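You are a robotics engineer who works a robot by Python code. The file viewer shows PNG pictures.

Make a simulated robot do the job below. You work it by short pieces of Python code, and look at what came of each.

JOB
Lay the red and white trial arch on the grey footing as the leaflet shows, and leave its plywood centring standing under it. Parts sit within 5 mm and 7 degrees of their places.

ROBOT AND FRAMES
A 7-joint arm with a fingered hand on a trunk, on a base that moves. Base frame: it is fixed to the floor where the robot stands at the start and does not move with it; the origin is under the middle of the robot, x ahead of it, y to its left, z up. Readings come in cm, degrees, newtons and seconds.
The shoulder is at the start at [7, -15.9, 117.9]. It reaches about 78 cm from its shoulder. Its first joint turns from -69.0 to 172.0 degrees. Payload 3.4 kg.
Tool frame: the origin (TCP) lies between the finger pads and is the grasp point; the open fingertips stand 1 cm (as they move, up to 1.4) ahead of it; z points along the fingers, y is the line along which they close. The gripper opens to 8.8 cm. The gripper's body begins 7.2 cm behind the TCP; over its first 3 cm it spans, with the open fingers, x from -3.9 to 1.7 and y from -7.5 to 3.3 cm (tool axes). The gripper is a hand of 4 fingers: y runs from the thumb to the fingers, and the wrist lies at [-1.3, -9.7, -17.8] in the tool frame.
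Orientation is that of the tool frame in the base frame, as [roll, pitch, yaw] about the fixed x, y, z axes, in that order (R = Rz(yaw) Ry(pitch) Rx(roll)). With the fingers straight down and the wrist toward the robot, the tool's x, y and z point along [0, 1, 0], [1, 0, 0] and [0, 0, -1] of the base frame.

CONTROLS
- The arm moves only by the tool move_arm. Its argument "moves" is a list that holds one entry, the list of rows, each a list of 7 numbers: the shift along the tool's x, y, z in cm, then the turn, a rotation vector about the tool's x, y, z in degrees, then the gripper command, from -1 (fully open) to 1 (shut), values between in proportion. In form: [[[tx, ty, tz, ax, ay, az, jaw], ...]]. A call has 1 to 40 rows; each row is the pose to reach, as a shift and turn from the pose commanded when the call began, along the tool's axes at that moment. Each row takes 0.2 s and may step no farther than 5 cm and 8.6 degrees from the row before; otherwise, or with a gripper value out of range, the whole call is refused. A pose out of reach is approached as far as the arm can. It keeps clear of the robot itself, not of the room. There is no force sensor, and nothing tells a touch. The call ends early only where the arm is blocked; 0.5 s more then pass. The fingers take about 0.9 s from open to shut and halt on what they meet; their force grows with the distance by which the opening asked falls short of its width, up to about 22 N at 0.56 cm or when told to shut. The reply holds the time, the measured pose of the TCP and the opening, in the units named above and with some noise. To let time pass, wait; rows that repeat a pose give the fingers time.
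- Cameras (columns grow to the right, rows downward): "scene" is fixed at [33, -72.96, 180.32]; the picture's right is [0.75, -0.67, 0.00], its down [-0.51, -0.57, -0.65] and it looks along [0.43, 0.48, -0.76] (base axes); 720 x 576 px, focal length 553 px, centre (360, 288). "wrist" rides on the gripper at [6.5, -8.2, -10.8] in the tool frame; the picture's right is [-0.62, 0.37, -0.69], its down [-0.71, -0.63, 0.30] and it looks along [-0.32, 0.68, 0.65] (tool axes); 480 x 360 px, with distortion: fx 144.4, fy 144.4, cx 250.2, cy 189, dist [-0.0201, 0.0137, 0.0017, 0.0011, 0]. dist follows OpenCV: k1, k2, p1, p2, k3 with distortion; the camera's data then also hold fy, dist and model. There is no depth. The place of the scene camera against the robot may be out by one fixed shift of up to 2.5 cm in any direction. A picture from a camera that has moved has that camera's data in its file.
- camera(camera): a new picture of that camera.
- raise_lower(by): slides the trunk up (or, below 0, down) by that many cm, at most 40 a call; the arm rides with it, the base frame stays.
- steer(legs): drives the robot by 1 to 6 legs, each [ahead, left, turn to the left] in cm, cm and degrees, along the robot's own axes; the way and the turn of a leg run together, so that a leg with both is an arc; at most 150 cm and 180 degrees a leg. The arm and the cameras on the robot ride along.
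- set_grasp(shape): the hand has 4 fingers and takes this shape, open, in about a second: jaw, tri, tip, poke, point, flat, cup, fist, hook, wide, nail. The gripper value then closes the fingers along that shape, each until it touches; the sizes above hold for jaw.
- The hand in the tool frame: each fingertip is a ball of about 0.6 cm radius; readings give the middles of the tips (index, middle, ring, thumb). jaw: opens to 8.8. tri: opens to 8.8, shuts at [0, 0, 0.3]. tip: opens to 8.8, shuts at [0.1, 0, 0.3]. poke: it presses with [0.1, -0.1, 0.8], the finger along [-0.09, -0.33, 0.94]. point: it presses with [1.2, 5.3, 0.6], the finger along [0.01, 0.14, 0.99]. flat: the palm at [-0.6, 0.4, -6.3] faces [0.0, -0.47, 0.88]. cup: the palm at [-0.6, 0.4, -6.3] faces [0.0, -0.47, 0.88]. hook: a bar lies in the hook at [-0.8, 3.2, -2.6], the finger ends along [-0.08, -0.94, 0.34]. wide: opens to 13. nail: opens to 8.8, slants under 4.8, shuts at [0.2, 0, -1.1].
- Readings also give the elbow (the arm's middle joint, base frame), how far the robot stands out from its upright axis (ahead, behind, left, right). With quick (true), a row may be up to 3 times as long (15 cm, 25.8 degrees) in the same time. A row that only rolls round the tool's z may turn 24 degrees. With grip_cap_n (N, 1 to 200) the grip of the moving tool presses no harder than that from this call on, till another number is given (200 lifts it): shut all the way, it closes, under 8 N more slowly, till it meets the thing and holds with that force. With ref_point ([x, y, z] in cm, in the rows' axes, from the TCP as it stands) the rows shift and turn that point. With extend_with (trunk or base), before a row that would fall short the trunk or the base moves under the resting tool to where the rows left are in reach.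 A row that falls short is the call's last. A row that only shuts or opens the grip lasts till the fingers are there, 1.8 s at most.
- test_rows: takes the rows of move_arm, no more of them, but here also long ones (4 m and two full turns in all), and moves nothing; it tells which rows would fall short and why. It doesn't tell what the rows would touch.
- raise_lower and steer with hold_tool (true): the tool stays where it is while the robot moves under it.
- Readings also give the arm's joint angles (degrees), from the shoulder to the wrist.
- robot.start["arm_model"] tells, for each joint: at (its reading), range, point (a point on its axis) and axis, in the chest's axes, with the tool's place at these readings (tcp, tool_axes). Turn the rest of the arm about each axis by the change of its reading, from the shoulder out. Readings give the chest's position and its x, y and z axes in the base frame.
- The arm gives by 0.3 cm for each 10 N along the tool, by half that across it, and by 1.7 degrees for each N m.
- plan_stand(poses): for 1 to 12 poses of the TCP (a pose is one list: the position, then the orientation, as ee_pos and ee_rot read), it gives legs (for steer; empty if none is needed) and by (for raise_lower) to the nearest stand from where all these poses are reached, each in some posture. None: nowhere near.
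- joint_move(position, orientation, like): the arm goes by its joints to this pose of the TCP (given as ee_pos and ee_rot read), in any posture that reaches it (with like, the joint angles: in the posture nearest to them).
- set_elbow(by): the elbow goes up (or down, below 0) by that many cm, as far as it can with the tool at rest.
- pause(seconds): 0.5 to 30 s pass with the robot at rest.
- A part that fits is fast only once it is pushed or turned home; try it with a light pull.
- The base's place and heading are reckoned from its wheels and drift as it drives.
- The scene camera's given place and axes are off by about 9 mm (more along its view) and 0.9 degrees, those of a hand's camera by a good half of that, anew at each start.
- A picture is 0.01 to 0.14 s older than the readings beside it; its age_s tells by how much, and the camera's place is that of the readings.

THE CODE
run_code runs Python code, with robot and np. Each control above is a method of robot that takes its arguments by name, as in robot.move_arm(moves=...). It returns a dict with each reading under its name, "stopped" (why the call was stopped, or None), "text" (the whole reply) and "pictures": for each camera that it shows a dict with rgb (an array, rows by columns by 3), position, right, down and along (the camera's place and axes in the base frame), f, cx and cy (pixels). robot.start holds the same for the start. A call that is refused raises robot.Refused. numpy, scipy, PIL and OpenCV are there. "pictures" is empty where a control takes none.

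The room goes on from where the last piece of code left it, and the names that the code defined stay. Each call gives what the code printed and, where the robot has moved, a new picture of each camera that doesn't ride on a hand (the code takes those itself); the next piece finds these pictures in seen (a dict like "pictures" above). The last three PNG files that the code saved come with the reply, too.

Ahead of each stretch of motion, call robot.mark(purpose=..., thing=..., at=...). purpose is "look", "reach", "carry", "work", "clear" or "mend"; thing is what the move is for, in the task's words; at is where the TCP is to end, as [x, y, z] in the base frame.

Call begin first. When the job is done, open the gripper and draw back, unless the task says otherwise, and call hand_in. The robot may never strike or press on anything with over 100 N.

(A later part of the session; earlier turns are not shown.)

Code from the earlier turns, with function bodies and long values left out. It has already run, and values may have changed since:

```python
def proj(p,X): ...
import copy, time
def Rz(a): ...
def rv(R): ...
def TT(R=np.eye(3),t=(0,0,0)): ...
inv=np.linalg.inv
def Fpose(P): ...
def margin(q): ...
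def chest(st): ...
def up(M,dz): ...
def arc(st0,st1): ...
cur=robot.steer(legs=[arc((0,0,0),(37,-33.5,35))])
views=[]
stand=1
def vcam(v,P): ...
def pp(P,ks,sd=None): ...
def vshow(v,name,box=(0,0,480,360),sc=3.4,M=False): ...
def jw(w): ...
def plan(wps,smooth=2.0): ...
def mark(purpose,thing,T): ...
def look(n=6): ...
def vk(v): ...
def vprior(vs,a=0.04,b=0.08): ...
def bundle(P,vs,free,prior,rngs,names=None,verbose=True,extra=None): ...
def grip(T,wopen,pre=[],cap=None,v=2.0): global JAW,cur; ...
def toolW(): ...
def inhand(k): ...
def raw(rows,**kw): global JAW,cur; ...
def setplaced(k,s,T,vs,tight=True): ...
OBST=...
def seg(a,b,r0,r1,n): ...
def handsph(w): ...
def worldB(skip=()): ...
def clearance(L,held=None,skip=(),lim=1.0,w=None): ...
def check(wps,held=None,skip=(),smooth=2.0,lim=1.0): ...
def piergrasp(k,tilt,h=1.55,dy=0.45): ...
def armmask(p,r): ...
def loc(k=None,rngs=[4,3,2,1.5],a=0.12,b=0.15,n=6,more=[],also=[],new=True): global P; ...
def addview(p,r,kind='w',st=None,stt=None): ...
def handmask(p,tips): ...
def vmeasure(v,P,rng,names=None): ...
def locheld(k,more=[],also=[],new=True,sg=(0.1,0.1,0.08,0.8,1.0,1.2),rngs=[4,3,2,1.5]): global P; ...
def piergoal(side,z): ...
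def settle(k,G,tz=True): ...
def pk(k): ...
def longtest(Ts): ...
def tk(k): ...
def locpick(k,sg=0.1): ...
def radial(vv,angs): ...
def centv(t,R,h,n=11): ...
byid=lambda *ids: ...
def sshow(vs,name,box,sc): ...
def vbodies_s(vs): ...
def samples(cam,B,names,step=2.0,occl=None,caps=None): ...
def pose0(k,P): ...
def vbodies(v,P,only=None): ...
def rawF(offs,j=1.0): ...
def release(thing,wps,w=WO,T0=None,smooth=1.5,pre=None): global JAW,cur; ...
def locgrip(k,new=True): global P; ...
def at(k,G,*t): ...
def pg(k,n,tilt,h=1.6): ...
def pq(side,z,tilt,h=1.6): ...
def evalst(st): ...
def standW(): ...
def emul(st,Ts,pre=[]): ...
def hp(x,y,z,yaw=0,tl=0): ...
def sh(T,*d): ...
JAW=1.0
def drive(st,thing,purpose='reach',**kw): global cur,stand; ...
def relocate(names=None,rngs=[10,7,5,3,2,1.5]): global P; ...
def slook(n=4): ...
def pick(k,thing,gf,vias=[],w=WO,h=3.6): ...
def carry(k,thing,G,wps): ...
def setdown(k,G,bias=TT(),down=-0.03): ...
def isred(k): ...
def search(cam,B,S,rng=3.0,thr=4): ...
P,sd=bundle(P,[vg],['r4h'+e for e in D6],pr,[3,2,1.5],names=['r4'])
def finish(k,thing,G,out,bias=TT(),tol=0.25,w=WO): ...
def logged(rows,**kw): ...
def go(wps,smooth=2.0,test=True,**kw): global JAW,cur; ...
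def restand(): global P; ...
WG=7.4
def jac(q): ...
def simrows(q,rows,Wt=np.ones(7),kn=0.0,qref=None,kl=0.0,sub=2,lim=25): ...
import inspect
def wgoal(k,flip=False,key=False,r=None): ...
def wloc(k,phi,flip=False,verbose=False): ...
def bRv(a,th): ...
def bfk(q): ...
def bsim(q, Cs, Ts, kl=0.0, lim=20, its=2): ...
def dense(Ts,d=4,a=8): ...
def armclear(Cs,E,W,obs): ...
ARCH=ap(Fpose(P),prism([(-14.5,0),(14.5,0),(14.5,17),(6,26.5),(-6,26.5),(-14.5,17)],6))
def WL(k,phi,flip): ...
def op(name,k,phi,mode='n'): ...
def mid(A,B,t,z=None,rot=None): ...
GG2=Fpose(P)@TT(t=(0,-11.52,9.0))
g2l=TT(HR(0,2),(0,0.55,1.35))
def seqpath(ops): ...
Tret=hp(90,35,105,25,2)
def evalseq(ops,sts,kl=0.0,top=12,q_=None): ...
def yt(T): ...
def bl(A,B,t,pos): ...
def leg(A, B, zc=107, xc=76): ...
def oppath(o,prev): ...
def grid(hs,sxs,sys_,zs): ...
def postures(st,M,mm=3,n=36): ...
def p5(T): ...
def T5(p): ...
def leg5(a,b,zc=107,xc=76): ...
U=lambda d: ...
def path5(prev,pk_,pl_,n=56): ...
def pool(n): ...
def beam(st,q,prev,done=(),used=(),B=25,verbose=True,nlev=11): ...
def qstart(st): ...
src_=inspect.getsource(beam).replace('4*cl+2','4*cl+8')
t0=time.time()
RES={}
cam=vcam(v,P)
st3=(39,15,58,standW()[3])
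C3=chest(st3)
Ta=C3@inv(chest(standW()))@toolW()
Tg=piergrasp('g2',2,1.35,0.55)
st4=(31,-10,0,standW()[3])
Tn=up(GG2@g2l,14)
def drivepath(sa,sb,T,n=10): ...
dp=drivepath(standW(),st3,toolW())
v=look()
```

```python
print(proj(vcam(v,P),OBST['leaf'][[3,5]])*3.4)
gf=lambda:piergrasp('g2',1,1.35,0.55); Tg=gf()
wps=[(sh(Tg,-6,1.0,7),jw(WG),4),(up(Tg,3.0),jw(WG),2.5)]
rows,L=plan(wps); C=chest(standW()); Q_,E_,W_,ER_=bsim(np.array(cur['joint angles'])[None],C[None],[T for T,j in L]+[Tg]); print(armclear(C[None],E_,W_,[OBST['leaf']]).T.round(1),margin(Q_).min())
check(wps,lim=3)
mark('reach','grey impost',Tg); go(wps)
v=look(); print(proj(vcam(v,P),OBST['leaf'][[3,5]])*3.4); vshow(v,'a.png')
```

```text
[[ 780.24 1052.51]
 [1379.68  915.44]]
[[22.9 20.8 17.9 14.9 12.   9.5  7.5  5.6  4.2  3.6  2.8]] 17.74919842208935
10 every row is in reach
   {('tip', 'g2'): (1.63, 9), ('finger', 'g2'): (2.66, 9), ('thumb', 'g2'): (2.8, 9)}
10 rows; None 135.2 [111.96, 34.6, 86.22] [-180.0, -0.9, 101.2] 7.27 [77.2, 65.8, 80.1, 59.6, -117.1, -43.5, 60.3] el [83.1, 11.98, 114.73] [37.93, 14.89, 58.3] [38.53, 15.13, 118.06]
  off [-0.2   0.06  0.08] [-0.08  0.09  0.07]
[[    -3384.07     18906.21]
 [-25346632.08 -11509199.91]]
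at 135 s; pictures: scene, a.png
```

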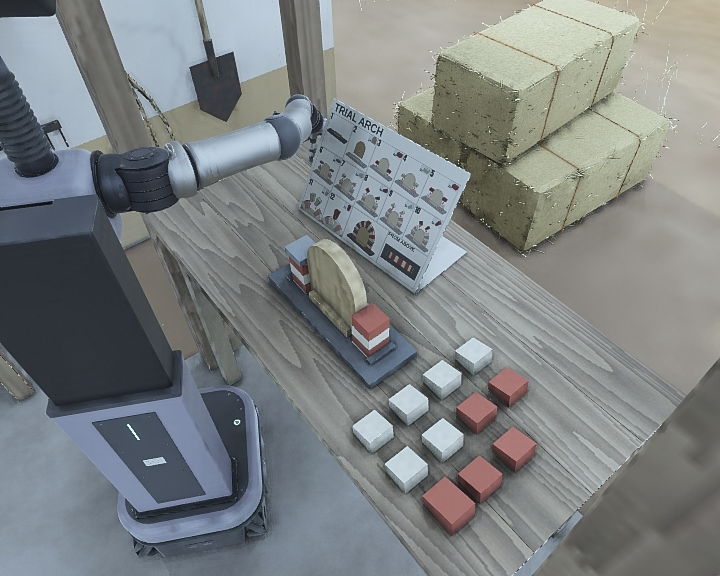

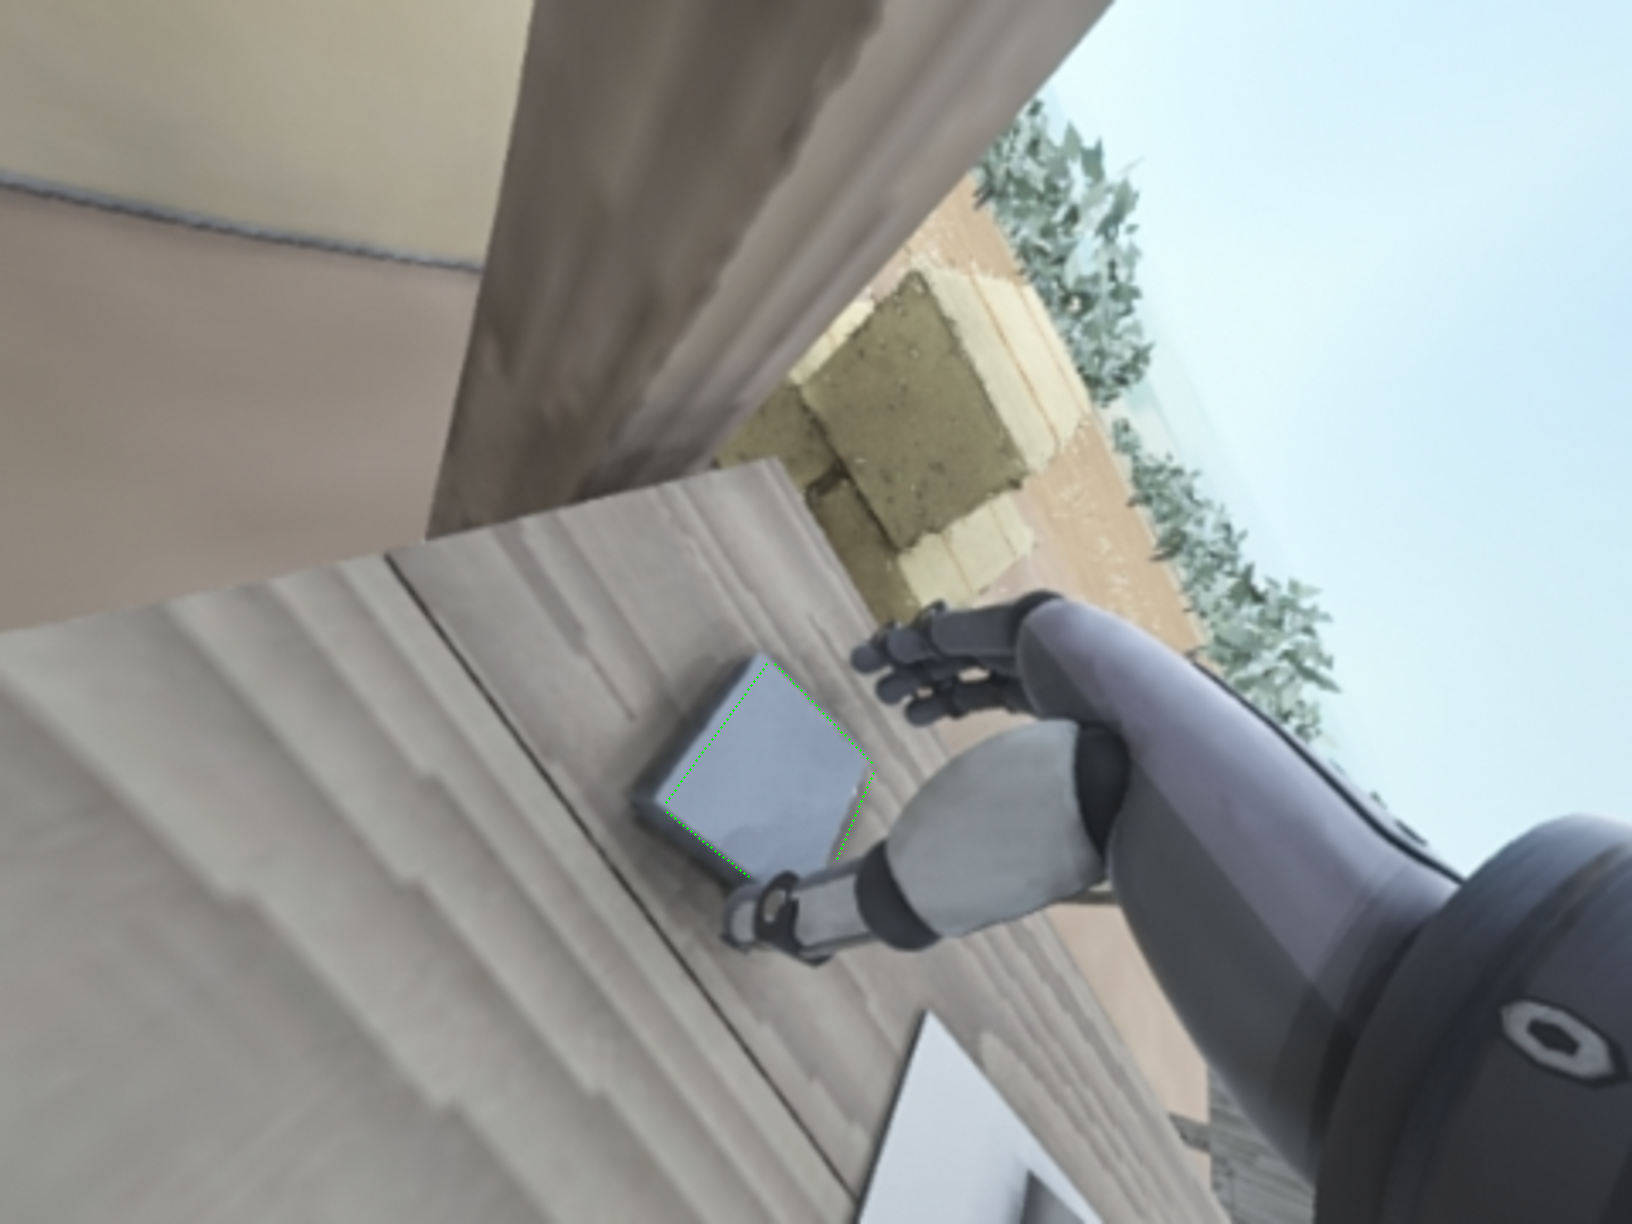

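```python
P['g2.y']+=0.6
P,sd=bundle(P,[v],tk('g2'),{},[6,4,3]); pp(P,tk('g2'),sd)
P,sd=bundle(P,[v],tk('g2')+vk(v),vprior([v],0.12,0.15),[3,2,1.5]); pp(P,tk('g2')+vk(v),sd)
vshow(v,'a.png',(160,160,300,300),8)
Tg=gf(); d=inv(toolW())@Tg; print(d[:3,3],rv(d[:3,:3]))
```

```text
mad [('v148', 65, 0.11)]
g2.x=112.67(0.02) g2.y=35.31(0.02) g2.a=12.34(0.60)
mad [('v148', 65, 0.09)]
g2.x=112.68(0.13) g2.y=35.31(0.12) g2.a=12.37(0.63) v148.x=0.00(0.12) v148.y=0.00(0.12) v148.z=-0.02(0.07) v148.rx=-0.01(0.15) v148.ry=0.01(0.15) v148.rz=-0.00(0.15)
[ 0.54 -0.03  2.95] [ 0.11 -0.1  -0.89]
at 135 s; pictures: a.png
```

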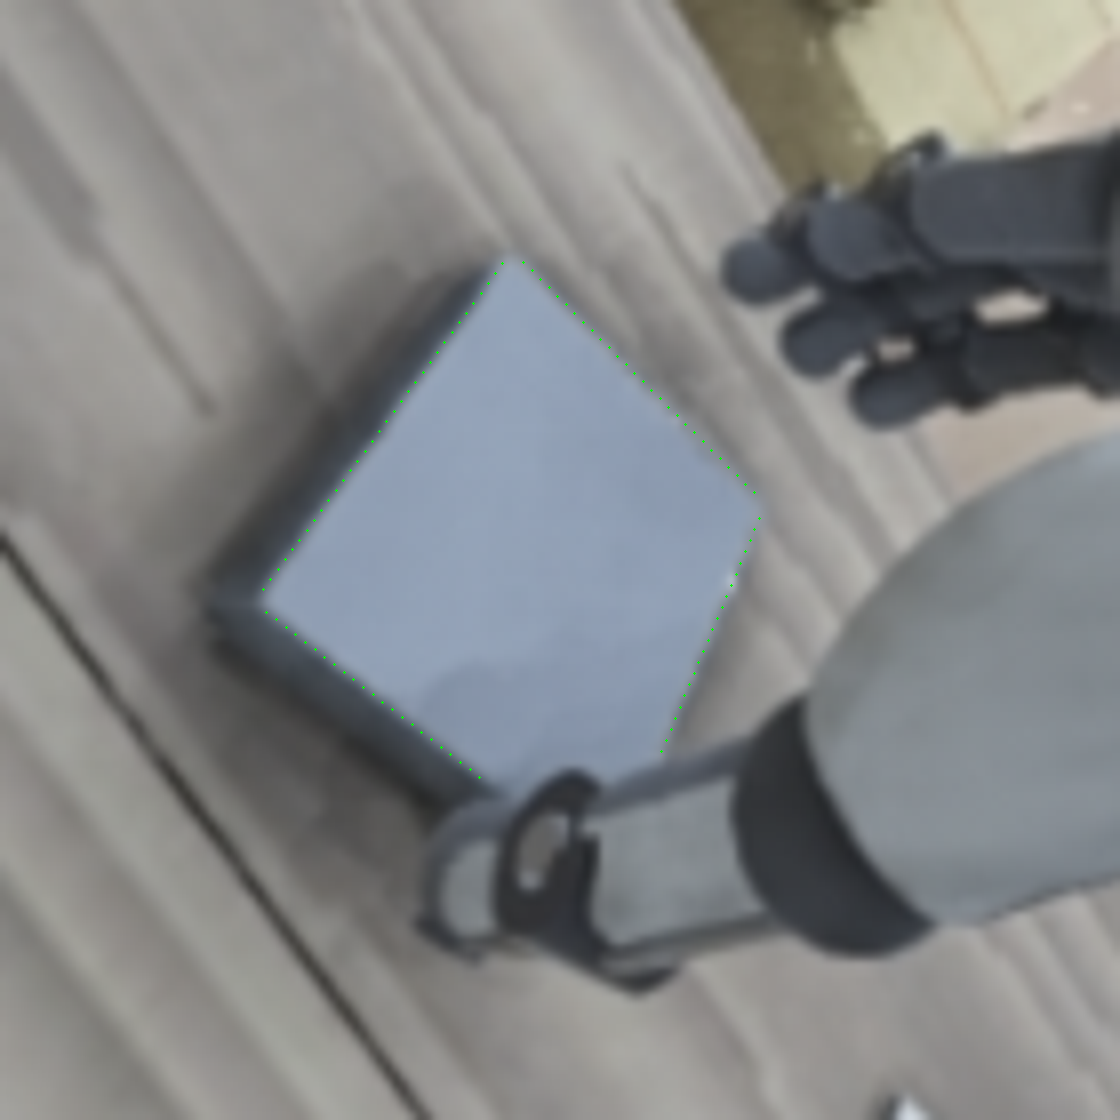

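```python
mark('reach','grey impost',Tg); grip(Tg,WG,v=1.6); v=locgrip('g2'); vshow(v,'b.png',(120,140,360,330),5)
print(inv(inhand('g2'))[:3,3])
st4=(31,-10,0,standW()[3]); s3=standW()
for Tr in (hp(84,40,105,48,2),hp(86,38,104,42,2),hp(87,39,100,45,2)):
    dp=drivepath(s3,st4,Tr); print(np.array([np.r_[s[:3],p5(T)] for s,T in dp]).round(0)[::2]); print(clearance([(T,JAW) for s,T in dp],held='g2',lim=7))
```

```text
None 138.1 [111.71, 35.36, 83.36] [-179.7, -1.0, 102.0] 5.35 [74.2, 62.1, 78.6, 54.9, -115.7, -39.2, 60.4] el [82.96, 13.37, 113.44] [37.93, 14.89, 58.3] [38.54, 15.14, 118.06]
[[0.48, 3.29, 0.24], [-0.91, 3.34, 0.31], [-2.3, 3.26, 0.03], [0.04, -3.39, 0.17]]
  off [ 0.12 -0.04  0.03] [ 0.18  0.12 -0.07]
mad [('v149', 81, 0.13)]
v149.x=0.00(0.12) v149.y=0.00(0.12) v149.z=0.00(0.12) v149.rx=0.00(0.15) v149.ry=-0.00(0.15) v149.rz=0.00(0.15) g2h.x=-0.14(0.05) g2h.y=0.03(0.03) g2h.z=-0.03(0.05) g2h.rx=0.00(0.38) g2h.ry=0.51(0.46) g2h.rz=-1.23(0.50)
[0.07 0.64 1.35]
[[ 39.  15.  59.  84.  40. 105.  48.   2.]
 [ 39.   9.  47.  89.  25. 105.  36.   2.]
 [ 39.   4.  35.  90.   9. 105.  24.   2.]
 [ 37.  -1.  24.  89.  -7. 105.  13.   2.]
 [ 35.  -6.  12.  84. -22. 105.   1.   2.]
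 [ 31. -10.   0.  76. -36. 105. -11.   2.]]
{('HELD', 'c'): (2.95, 7), ('tip', 'c'): (3.31, 6), ('thumb', 'c'): (4.25, 6)}
[[ 39.  15.  59.  86.  38. 104.  42.   2.]
 [ 39.   9.  47.  90.  23. 104.  30.   2.]
 [ 39.   4.  35.  91.   6. 104.  18.   2.]
 [ 37.  -1.  24.  89.  -9. 104.   7.   2.]
 [ 35.  -6.  12.  84. -25. 104.  -5.   2.]
 [ 31. -10.   0.  75. -38. 104. -17.   2.]]
{('tip', 'c'): (3.3, 6), ('HELD', 'c'): (3.09, 7), ('thumb', 'c'): (3.52, 6)}
[[ 39.  15.  59.  87.  39. 100.  45.   2.]
 [ 39.   9.  47.  92.  23. 100.  33.   2.]
 [ 39.   4.  35.  93.   7. 100.  21.   2.]
 [ 37.  -1.  24.  91.  -9. 100.  10.   2.]
 [ 35.  -6.  12.  85. -25. 100.  -2.   2.]
 [ 31. -10.   0.  77. -39. 100. -14.   2.]]
{('tip', 'g1'): (6.53, 3), ('HELD', 'g1'): (6.1, 5), ('thumb', 'c'): (3.08, 7), ('palm', 'c'): (5.92, 5), ('tip', 'c'): (3.12, 7), ('HELD', 'c'): (3.15, 7), ('wrist', 'c'): (6.78, 6)}
at 138 s; pictures: scene, b.png
```

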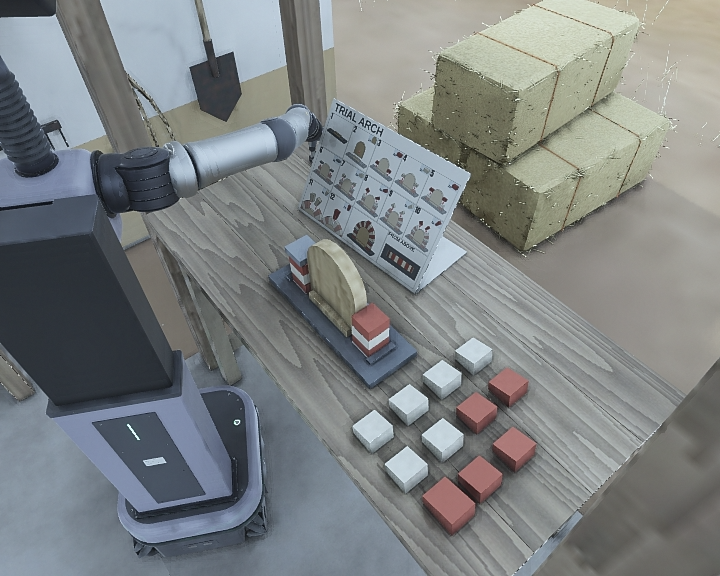

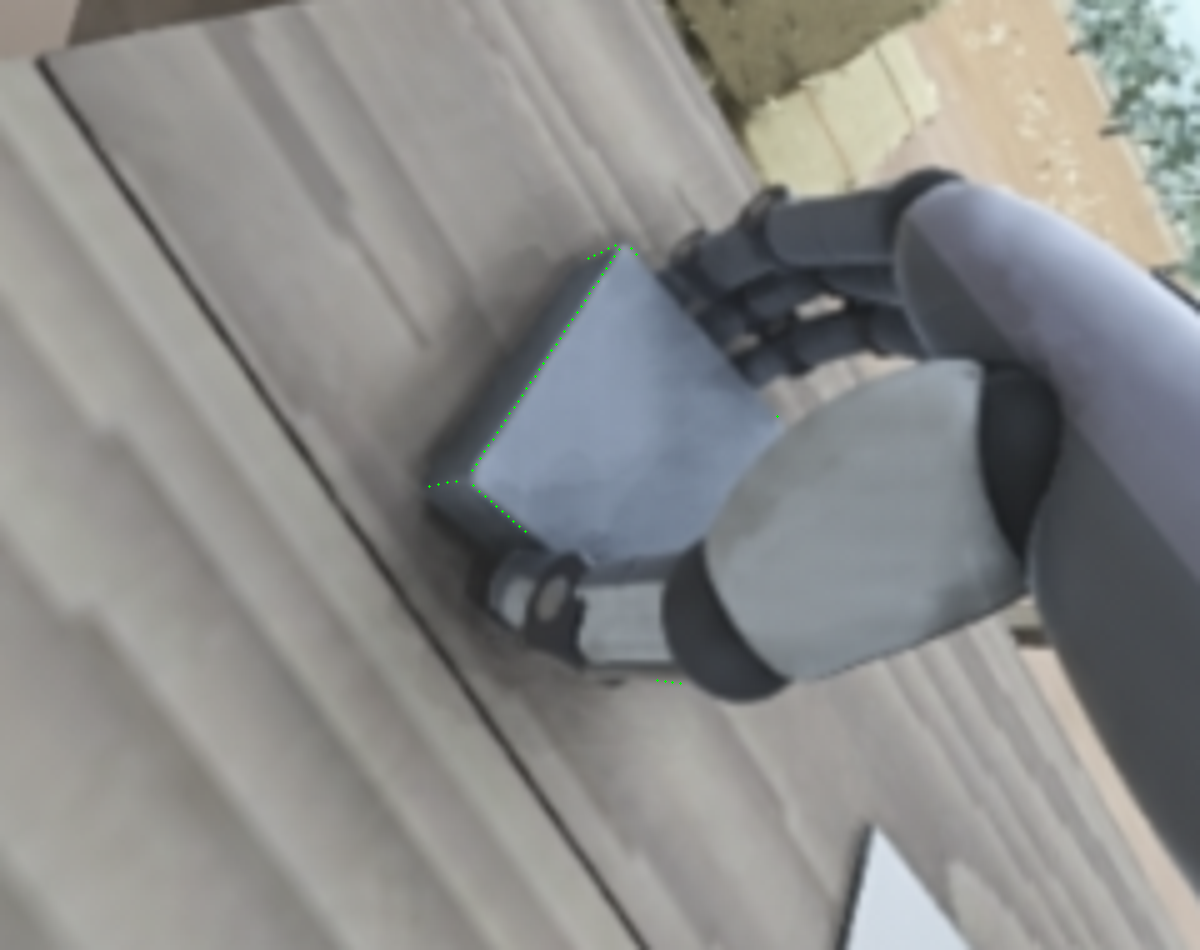

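```python
def armsim(wps,verbose=True):
    rows,L=plan(wps); C=chest(standW()); Q_,E_,W_,ER_=bsim(np.array(cur['joint angles'])[None],C[None],[T for T,j in L])
    cl={k:round(float(armclear(C[None],E_,W_,[V]).min()),1) for k,V in dict(leaf=OBST['leaf'],postR=OBST['postR'],postL=OBST['postL'],table=OBST['table'],arch=ARCH).items()}
    if verbose: print('arm',cl,'margin',margin(Q_).min().round(0),'end',Q_[-1,0].round(0),'elbow',E_[-1,0].round(0),'min elbow z',E_[:,0,2].min().round(0))
    return Q_[:,0],cl
T0=toolW(); Tr=hp(84,39,105.5,46,2)
wps=[(sh(T0,-0.5,0.3,4),1,2.2),(hp(100,37,95,25,2),1,4),(Tr,1,4)]
armsim(wps); check(wps,held='g2',lim=4)
dp=drivepath(standW(),st4,Tr); print(clearance([(T,JAW) for s,T in dp],held='g2',lim=7))
mark('carry','grey impost',Tr); go(wps)
drive(st4[:3],'grey impost','carry'); print(standW())
v=look(); vshow(v,'a.png')
```

```text
arm {'leaf': 3.2, 'postR': 70.3, 'postL': 13.0, 'table': 14.4, 'arch': 7.2} margin 15.0 end [ 102.   86.   93.  129. -109.  -79.   57.] elbow [ 82.   2. 117.] min elbow z 111.0
13 every row is in reach
   {('tip', 'table'): (0.34, 0), ('HELD', 'table'): (-0.09, 0), ('finger', 'table'): (1.37, 0), ('thumb', 'table'): (1.53, 0)}
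{('HELD', 'c'): (3.23, 6), ('tip', 'c'): (3.62, 6), ('thumb', 'c'): (4.75, 6)}
13 rows; None 141.4 [83.26, 38.76, 107.68] [-179.8, -1.7, 135.6] 5.4 [106.0, 85.9, 90.4, 129.8, -108.9, -80.3, 57.9] el [81.47, 2.44, 119.16] [37.93, 14.89, 58.3] [38.55, 15.13, 117.83]
  off [ 0.1   0.08 -0.08] [ 0.1  -0.2  -0.03]
None 144.4 [74.46, -35.66, 107.68] [-179.8, -1.7, 77.1] 5.42 [106.0, 85.9, 90.4, 129.8, -108.9, -80.3, 57.9] el [42.11, -53.1, 119.15] [30.52, -9.46, -0.1] [30.96, -9.78, 117.81]
[ 31.54  -9.64   0.37 115.61]
at 144 s; pictures: scene, a.png
```

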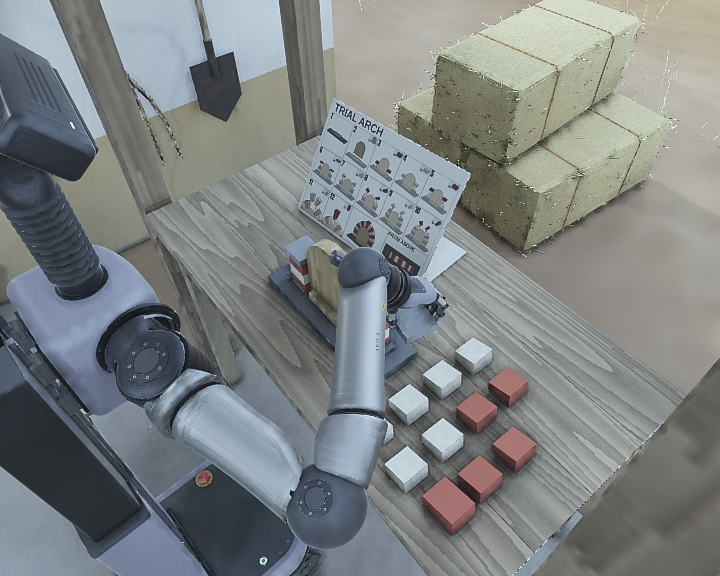

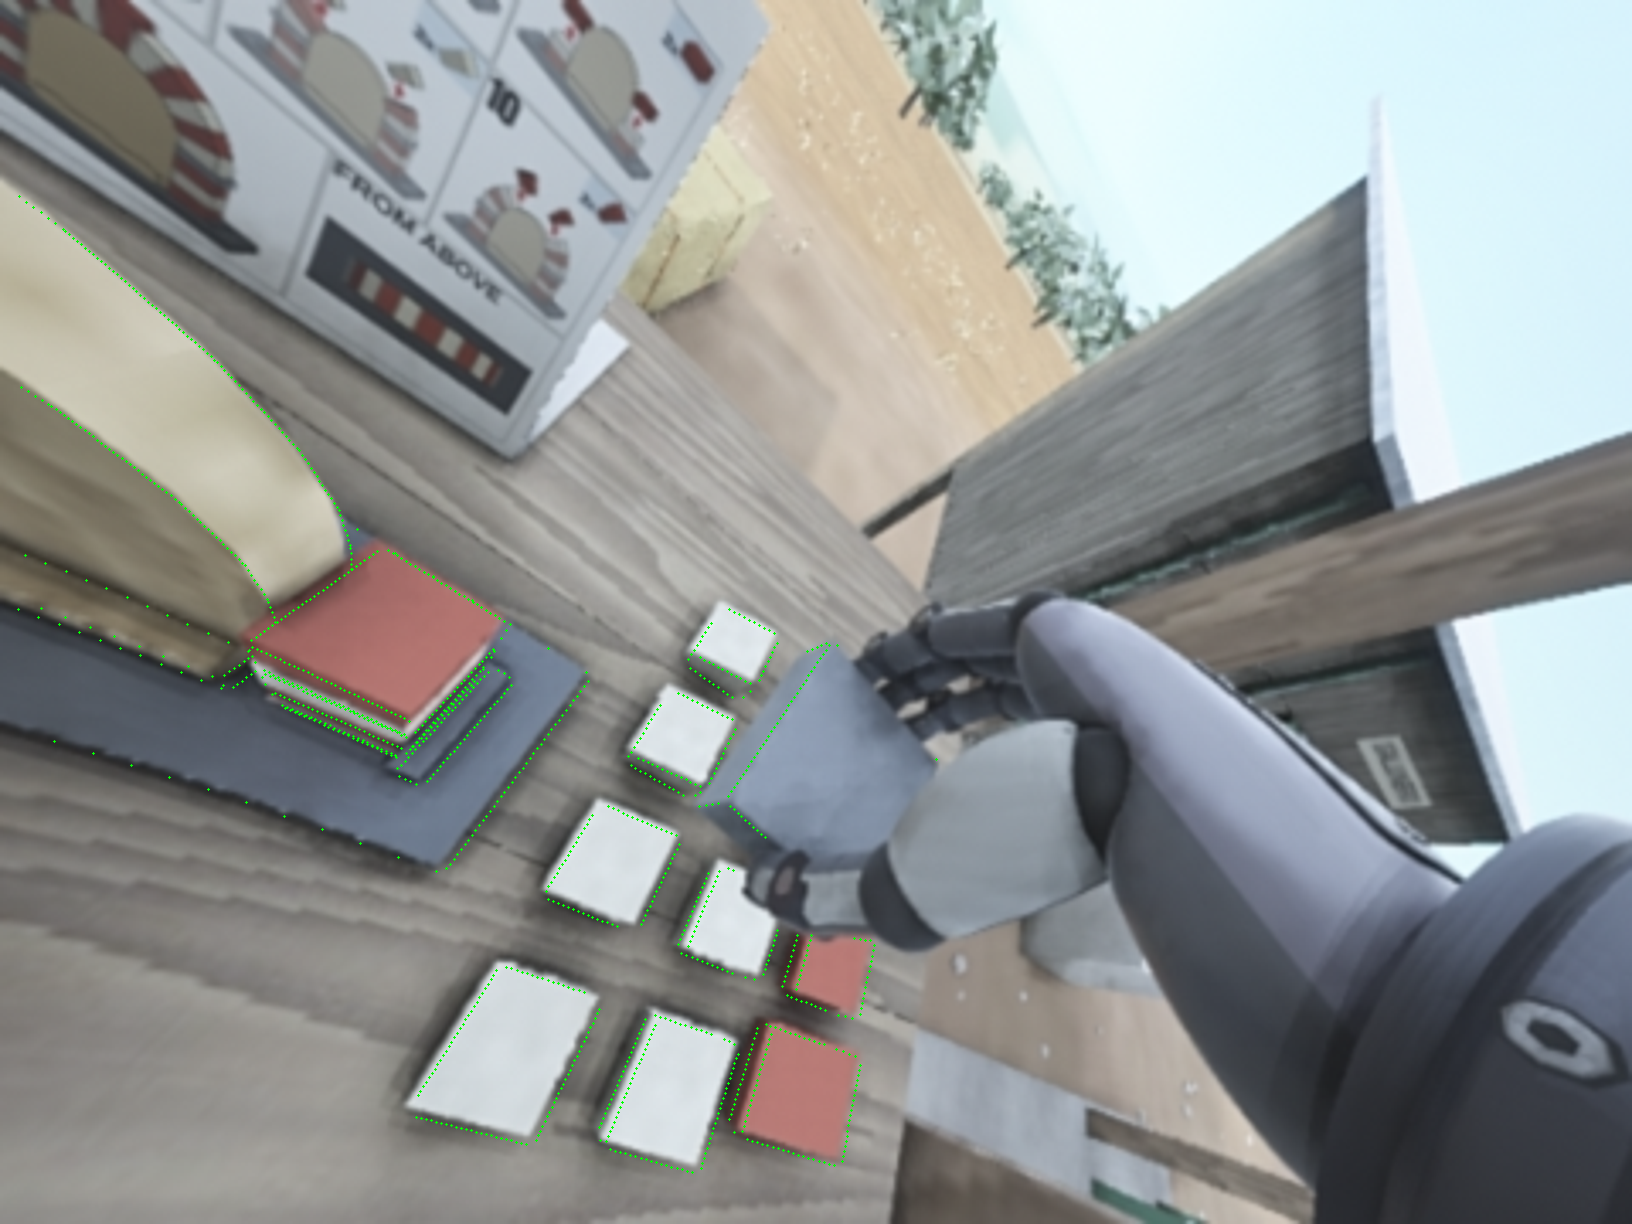

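```python
fr=['o%d.%s'%(stand,e) for e in 'xya']; names=[n for n in vbodies(v,P) if n!='g2']
P,sd=bundle(P,[v],fr,{},[5,4,3],names=names,verbose=False)
P,sd=bundle(P,[v],fr+vk(v),vprior([v],0.06,0.1),[3,2,1.5],names=names); pp(P,fr+vk(v),sd); print(standW())
v=locheld('g2'); vshow(v,'a.png')
GG2=Fpose(P)@TT(t=(0,-11.52,9.0))
wps=[(at('g2',GG2,0,-2.5,5),1,3.5),(at('g2',GG2,0,-0.5,1.1),1,1.8)]
armsim(wps); check(wps,held='g2',lim=1.5)
```

```text
mad [('v150', 719, 0.19)]
o4.x=0.91(0.07) o4.y=-0.18(0.07) o4.a=0.31(0.11) v150.x=0.00(0.06) v150.y=-0.00(0.06) v150.z=-0.04(0.03) v150.rx=0.04(0.06) v150.ry=0.02(0.08) v150.rz=0.00(0.10)
[ 31.37  -9.9    0.21 115.61]
mad [('v151', 799, 0.18)]
v151.x=-0.00(0.04) v151.y=-0.00(0.03) v151.z=-0.06(0.04) v151.rx=0.04(0.07) v151.ry=0.04(0.09) v151.rz=-0.01(0.04) g2h2.x=0.03(0.05) g2h2.y=-0.02(0.05) g2h2.z=-0.02(0.06) g2h2.rx=0.15(0.65) g2h2.ry=0.96(0.61) g2h2.rz=-0.03(0.56)
arm {'leaf': 35.1, 'postR': 15.7, 'postL': 67.1, 'table': 25.8, 'arch': 5.2} margin 13.0 end [  91.   64.   79.  129. -134.  -69.   78.] elbow [ 53. -50. 115.] min elbow z 115.0
9 every row is in reach
   {('HELD', 'c'): (0.64, 8), ('HELD', 'r2'): (1.12, 8)}
at 144 s; pictures: scene, a.png
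```

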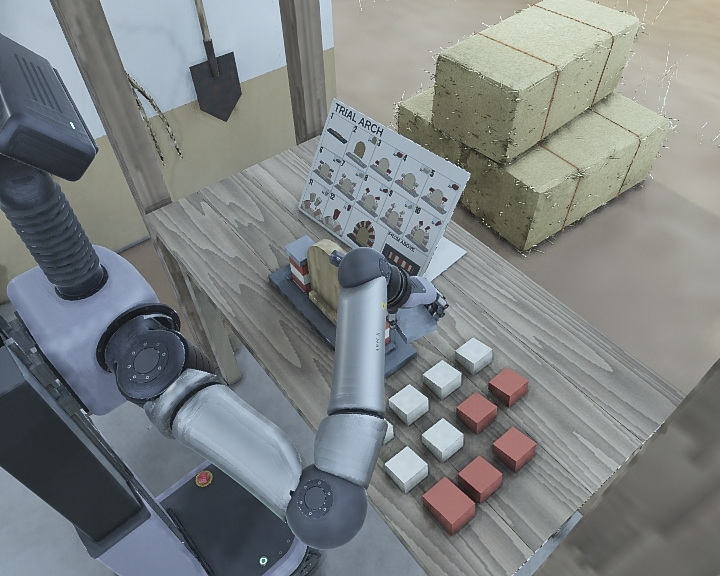

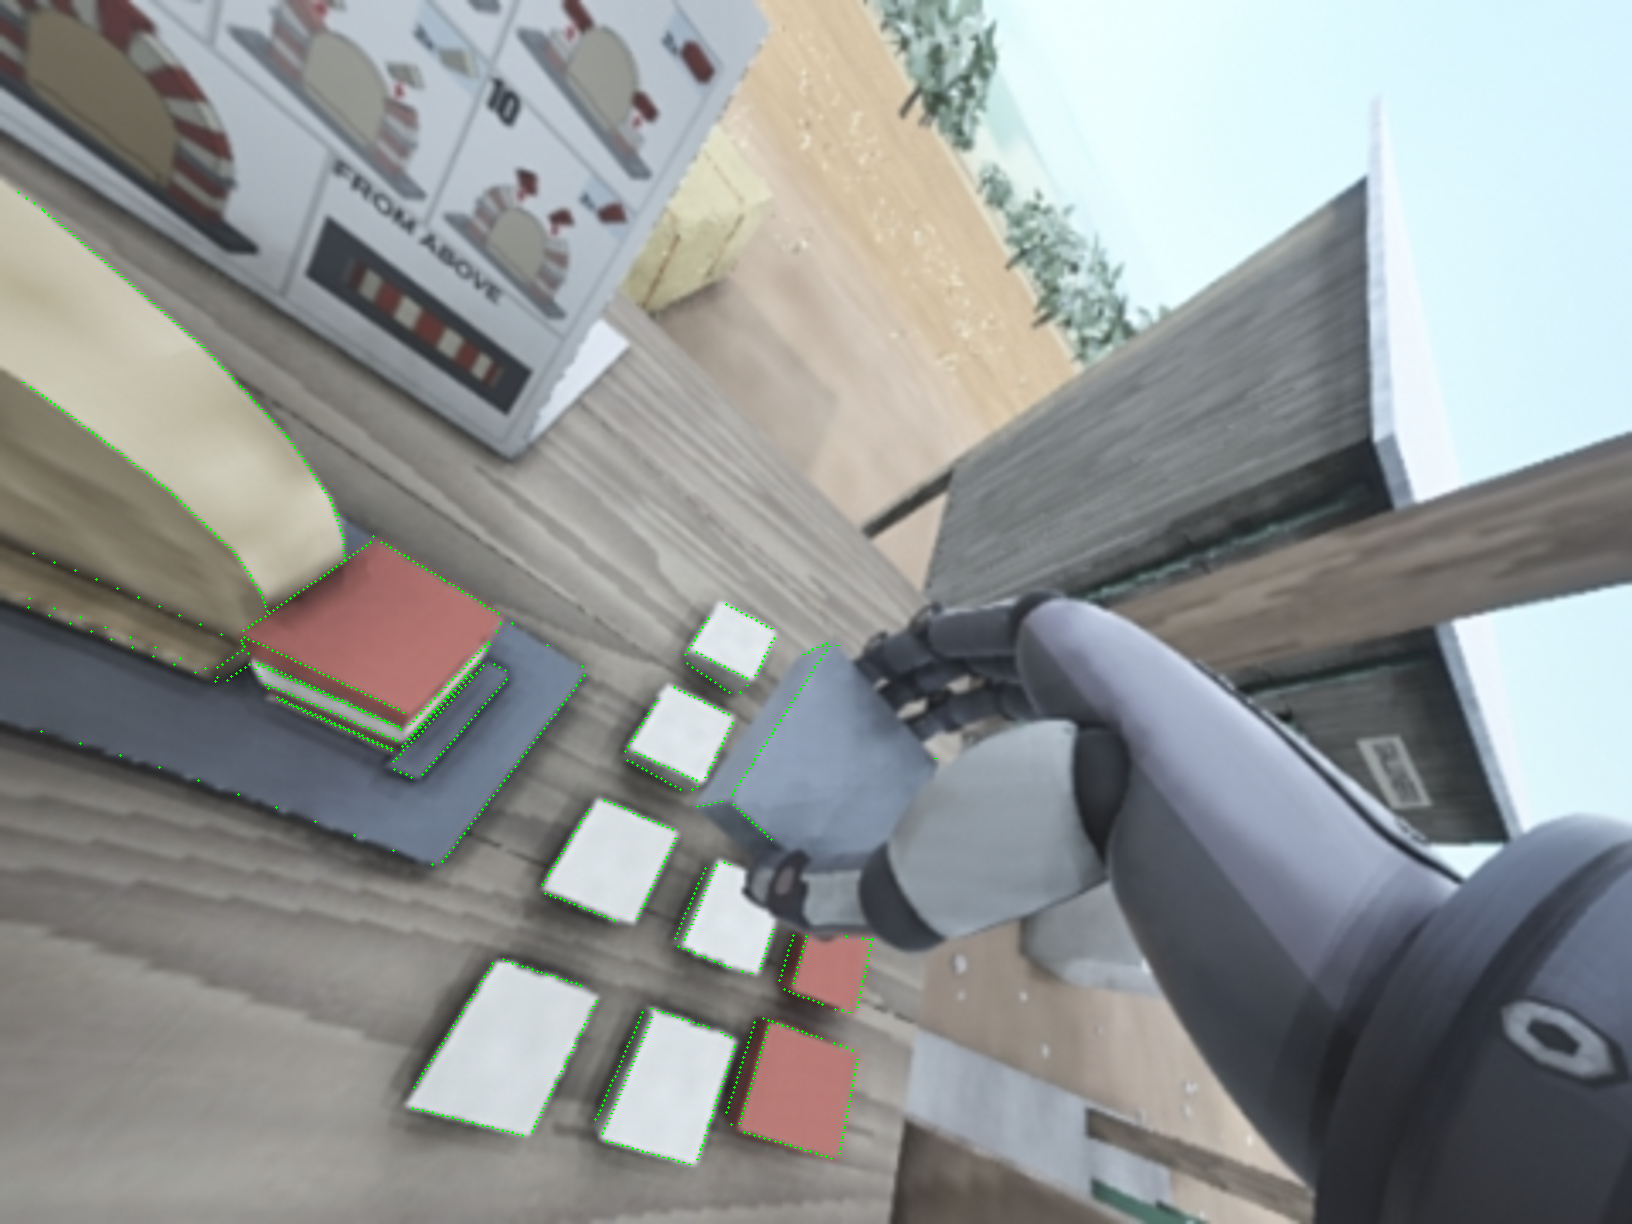

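```python
v=carry('g2','grey impost',GG2,wps)
```

```text
{('HELD', 'c'): (0.64, 7)}
9 rows; None 147.5 [76.77, -23.42, 95.43] [178.8, -0.8, 87.7] 5.27 [91.9, 64.5, 78.2, 130.5, -133.7, -69.9, 78.4] el [52.18, -49.59, 117.22] [30.52, -9.45, -0.0] [30.85, -9.84, 117.67]
  off [-0.14 -0.17  0.14] [ 0.03 -0.05 -0.01]
mad [('v152', 785, 0.2)]
v152.x=-0.07(0.01) v152.y=-0.05(0.01) v152.z=-0.10(0.01) v152.rx=0.04(0.07) v152.ry=-0.07(0.03) v152.rz=0.11(0.04) g2h3.x=-0.02(0.05) g2h3.y=-0.03(0.04) g2h3.z=-0.01(0.06) g2h3.rx=0.45(0.62) g2h3.ry=-0.07(0.57) g2h3.rz=-0.76(0.48)
g2 from goal [-0.24 -0.75  1.05] [ 0.33  0.   -0.85]
at 148 s; pictures: scene, a.png
```

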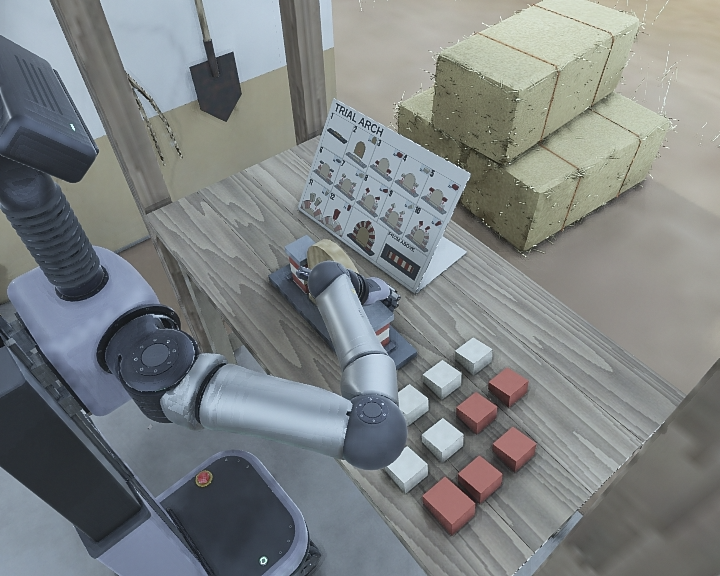

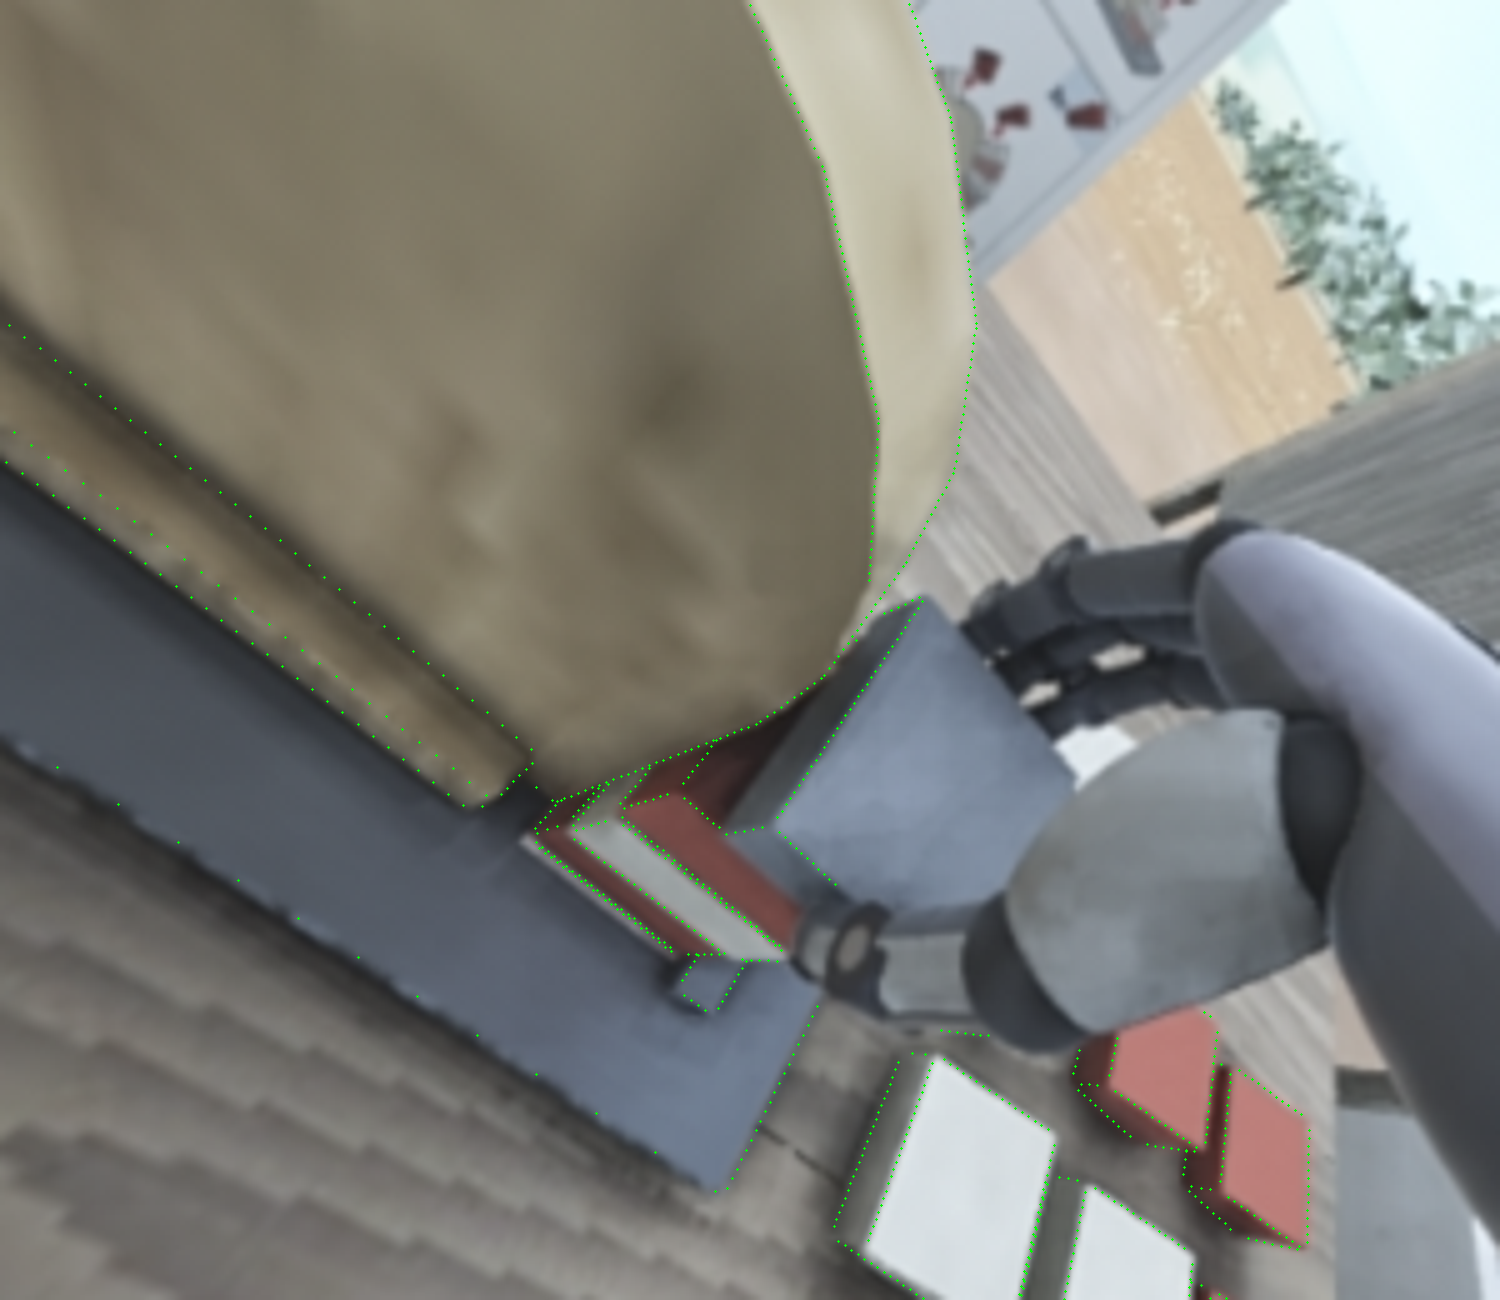

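```python
E=setdown('g2',GG2,bias=TT(t=(0.04,0,0)))
S=beam(tuple(standW().round(1)),np.array(cur['joint angles']),p5(toolW()),B=60)
for s in S[1:4]: print('pen %d rows %d m %d'%(s['pen'],s['rows'],s['m']),' '.join('%s:%s,%d%s(%d/%d)'%x for x in s['h']))
```

```text
5 rows; None 148.8 [77.16, -22.52, 94.33] [178.5, -0.7, 88.6] 5.27 [90.8, 62.3, 77.2, 129.2, -135.7, -69.1, 79.4] el [53.15, -48.92, 117.34] [30.52, -9.46, -0.0] [30.85, -9.84, 117.67]
  off [ 0.12  0.13 -0.07] [-0.44  0.2  -0.06]
mad [('v153', 724, 0.18)]
v153.x=-0.08(0.01) v153.y=-0.02(0.01) v153.z=-0.01(0.01) v153.rx=0.12(0.08) v153.ry=-0.08(0.03) v153.rz=0.07(0.03) g2h4.x=0.02(0.06) g2h4.y=-0.01(0.06) g2h4.z=0.01(0.06) g2h4.rx=-0.01(0.69) g2h4.ry=-0.01(0.72) g2h4.rz=0.09(0.81)
g2 from goal [0.18 0.03 0.05] [ 0.13 -0.32  0.08]
(np.float64(31.4), np.float64(-9.9), np.float64(0.3), np.float64(115.5)) pen 467 rows 389 m -7 L0:a1,0f(12/4) R0:a4,0n(15/5) R1:b1,0n(15/4) L1:b4,0p(16/2) L2:a5,8p(13/4) R2:a6,33n(13/7) R3:b2,22n(16/7) L3:b3,15p(12/6) R4:a2,35n(10/9) L4:a3,28p(18/9) K:key,30n(-7/1)
pen 484 rows 389 m -7 L0:a1,0f(12/4) R0:a4,0n(15/5) R1:b1,0n(15/4) L1:b4,0p(16/2) L2:a5,8p(13/4) R2:a6,33n(13/7) R3:b2,12n(15/6) L3:b3,15p(12/6) R4:a2,35n(10/9) L4:a3,28p(18/9) K:key,30n(-7/1)
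pen 802 rows 388 m -14 L0:a1,0f(12/4) R0:a3,0n(15/5) R1:b1,0n(15/4) L1:b4,0p(16/2) L2:a5,8p(13/4) R2:a6,33n(13/7) R3:b2,12n(16/6) L3:b3,15p(12/6) R4:a2,35n(10/9) L4:a4,28p(15/9) K:key,30n(-14/1)
pen 827 rows 388 m -14 L0:a1,0f(12/4) R0:a3,0n(15/5) R1:b2,0n(15/4) L1:b4,0p(16/2) L2:a5,8p(13/4) R2:a6,33n(13/7) R3:b1,12n(14/6) L3:b3,15p(12/6) R4:a2,35n(10/9) L4:a4,28p(15/9) K:key,30n(-14/1)
at 149 s; pictures: scene, a.png
```

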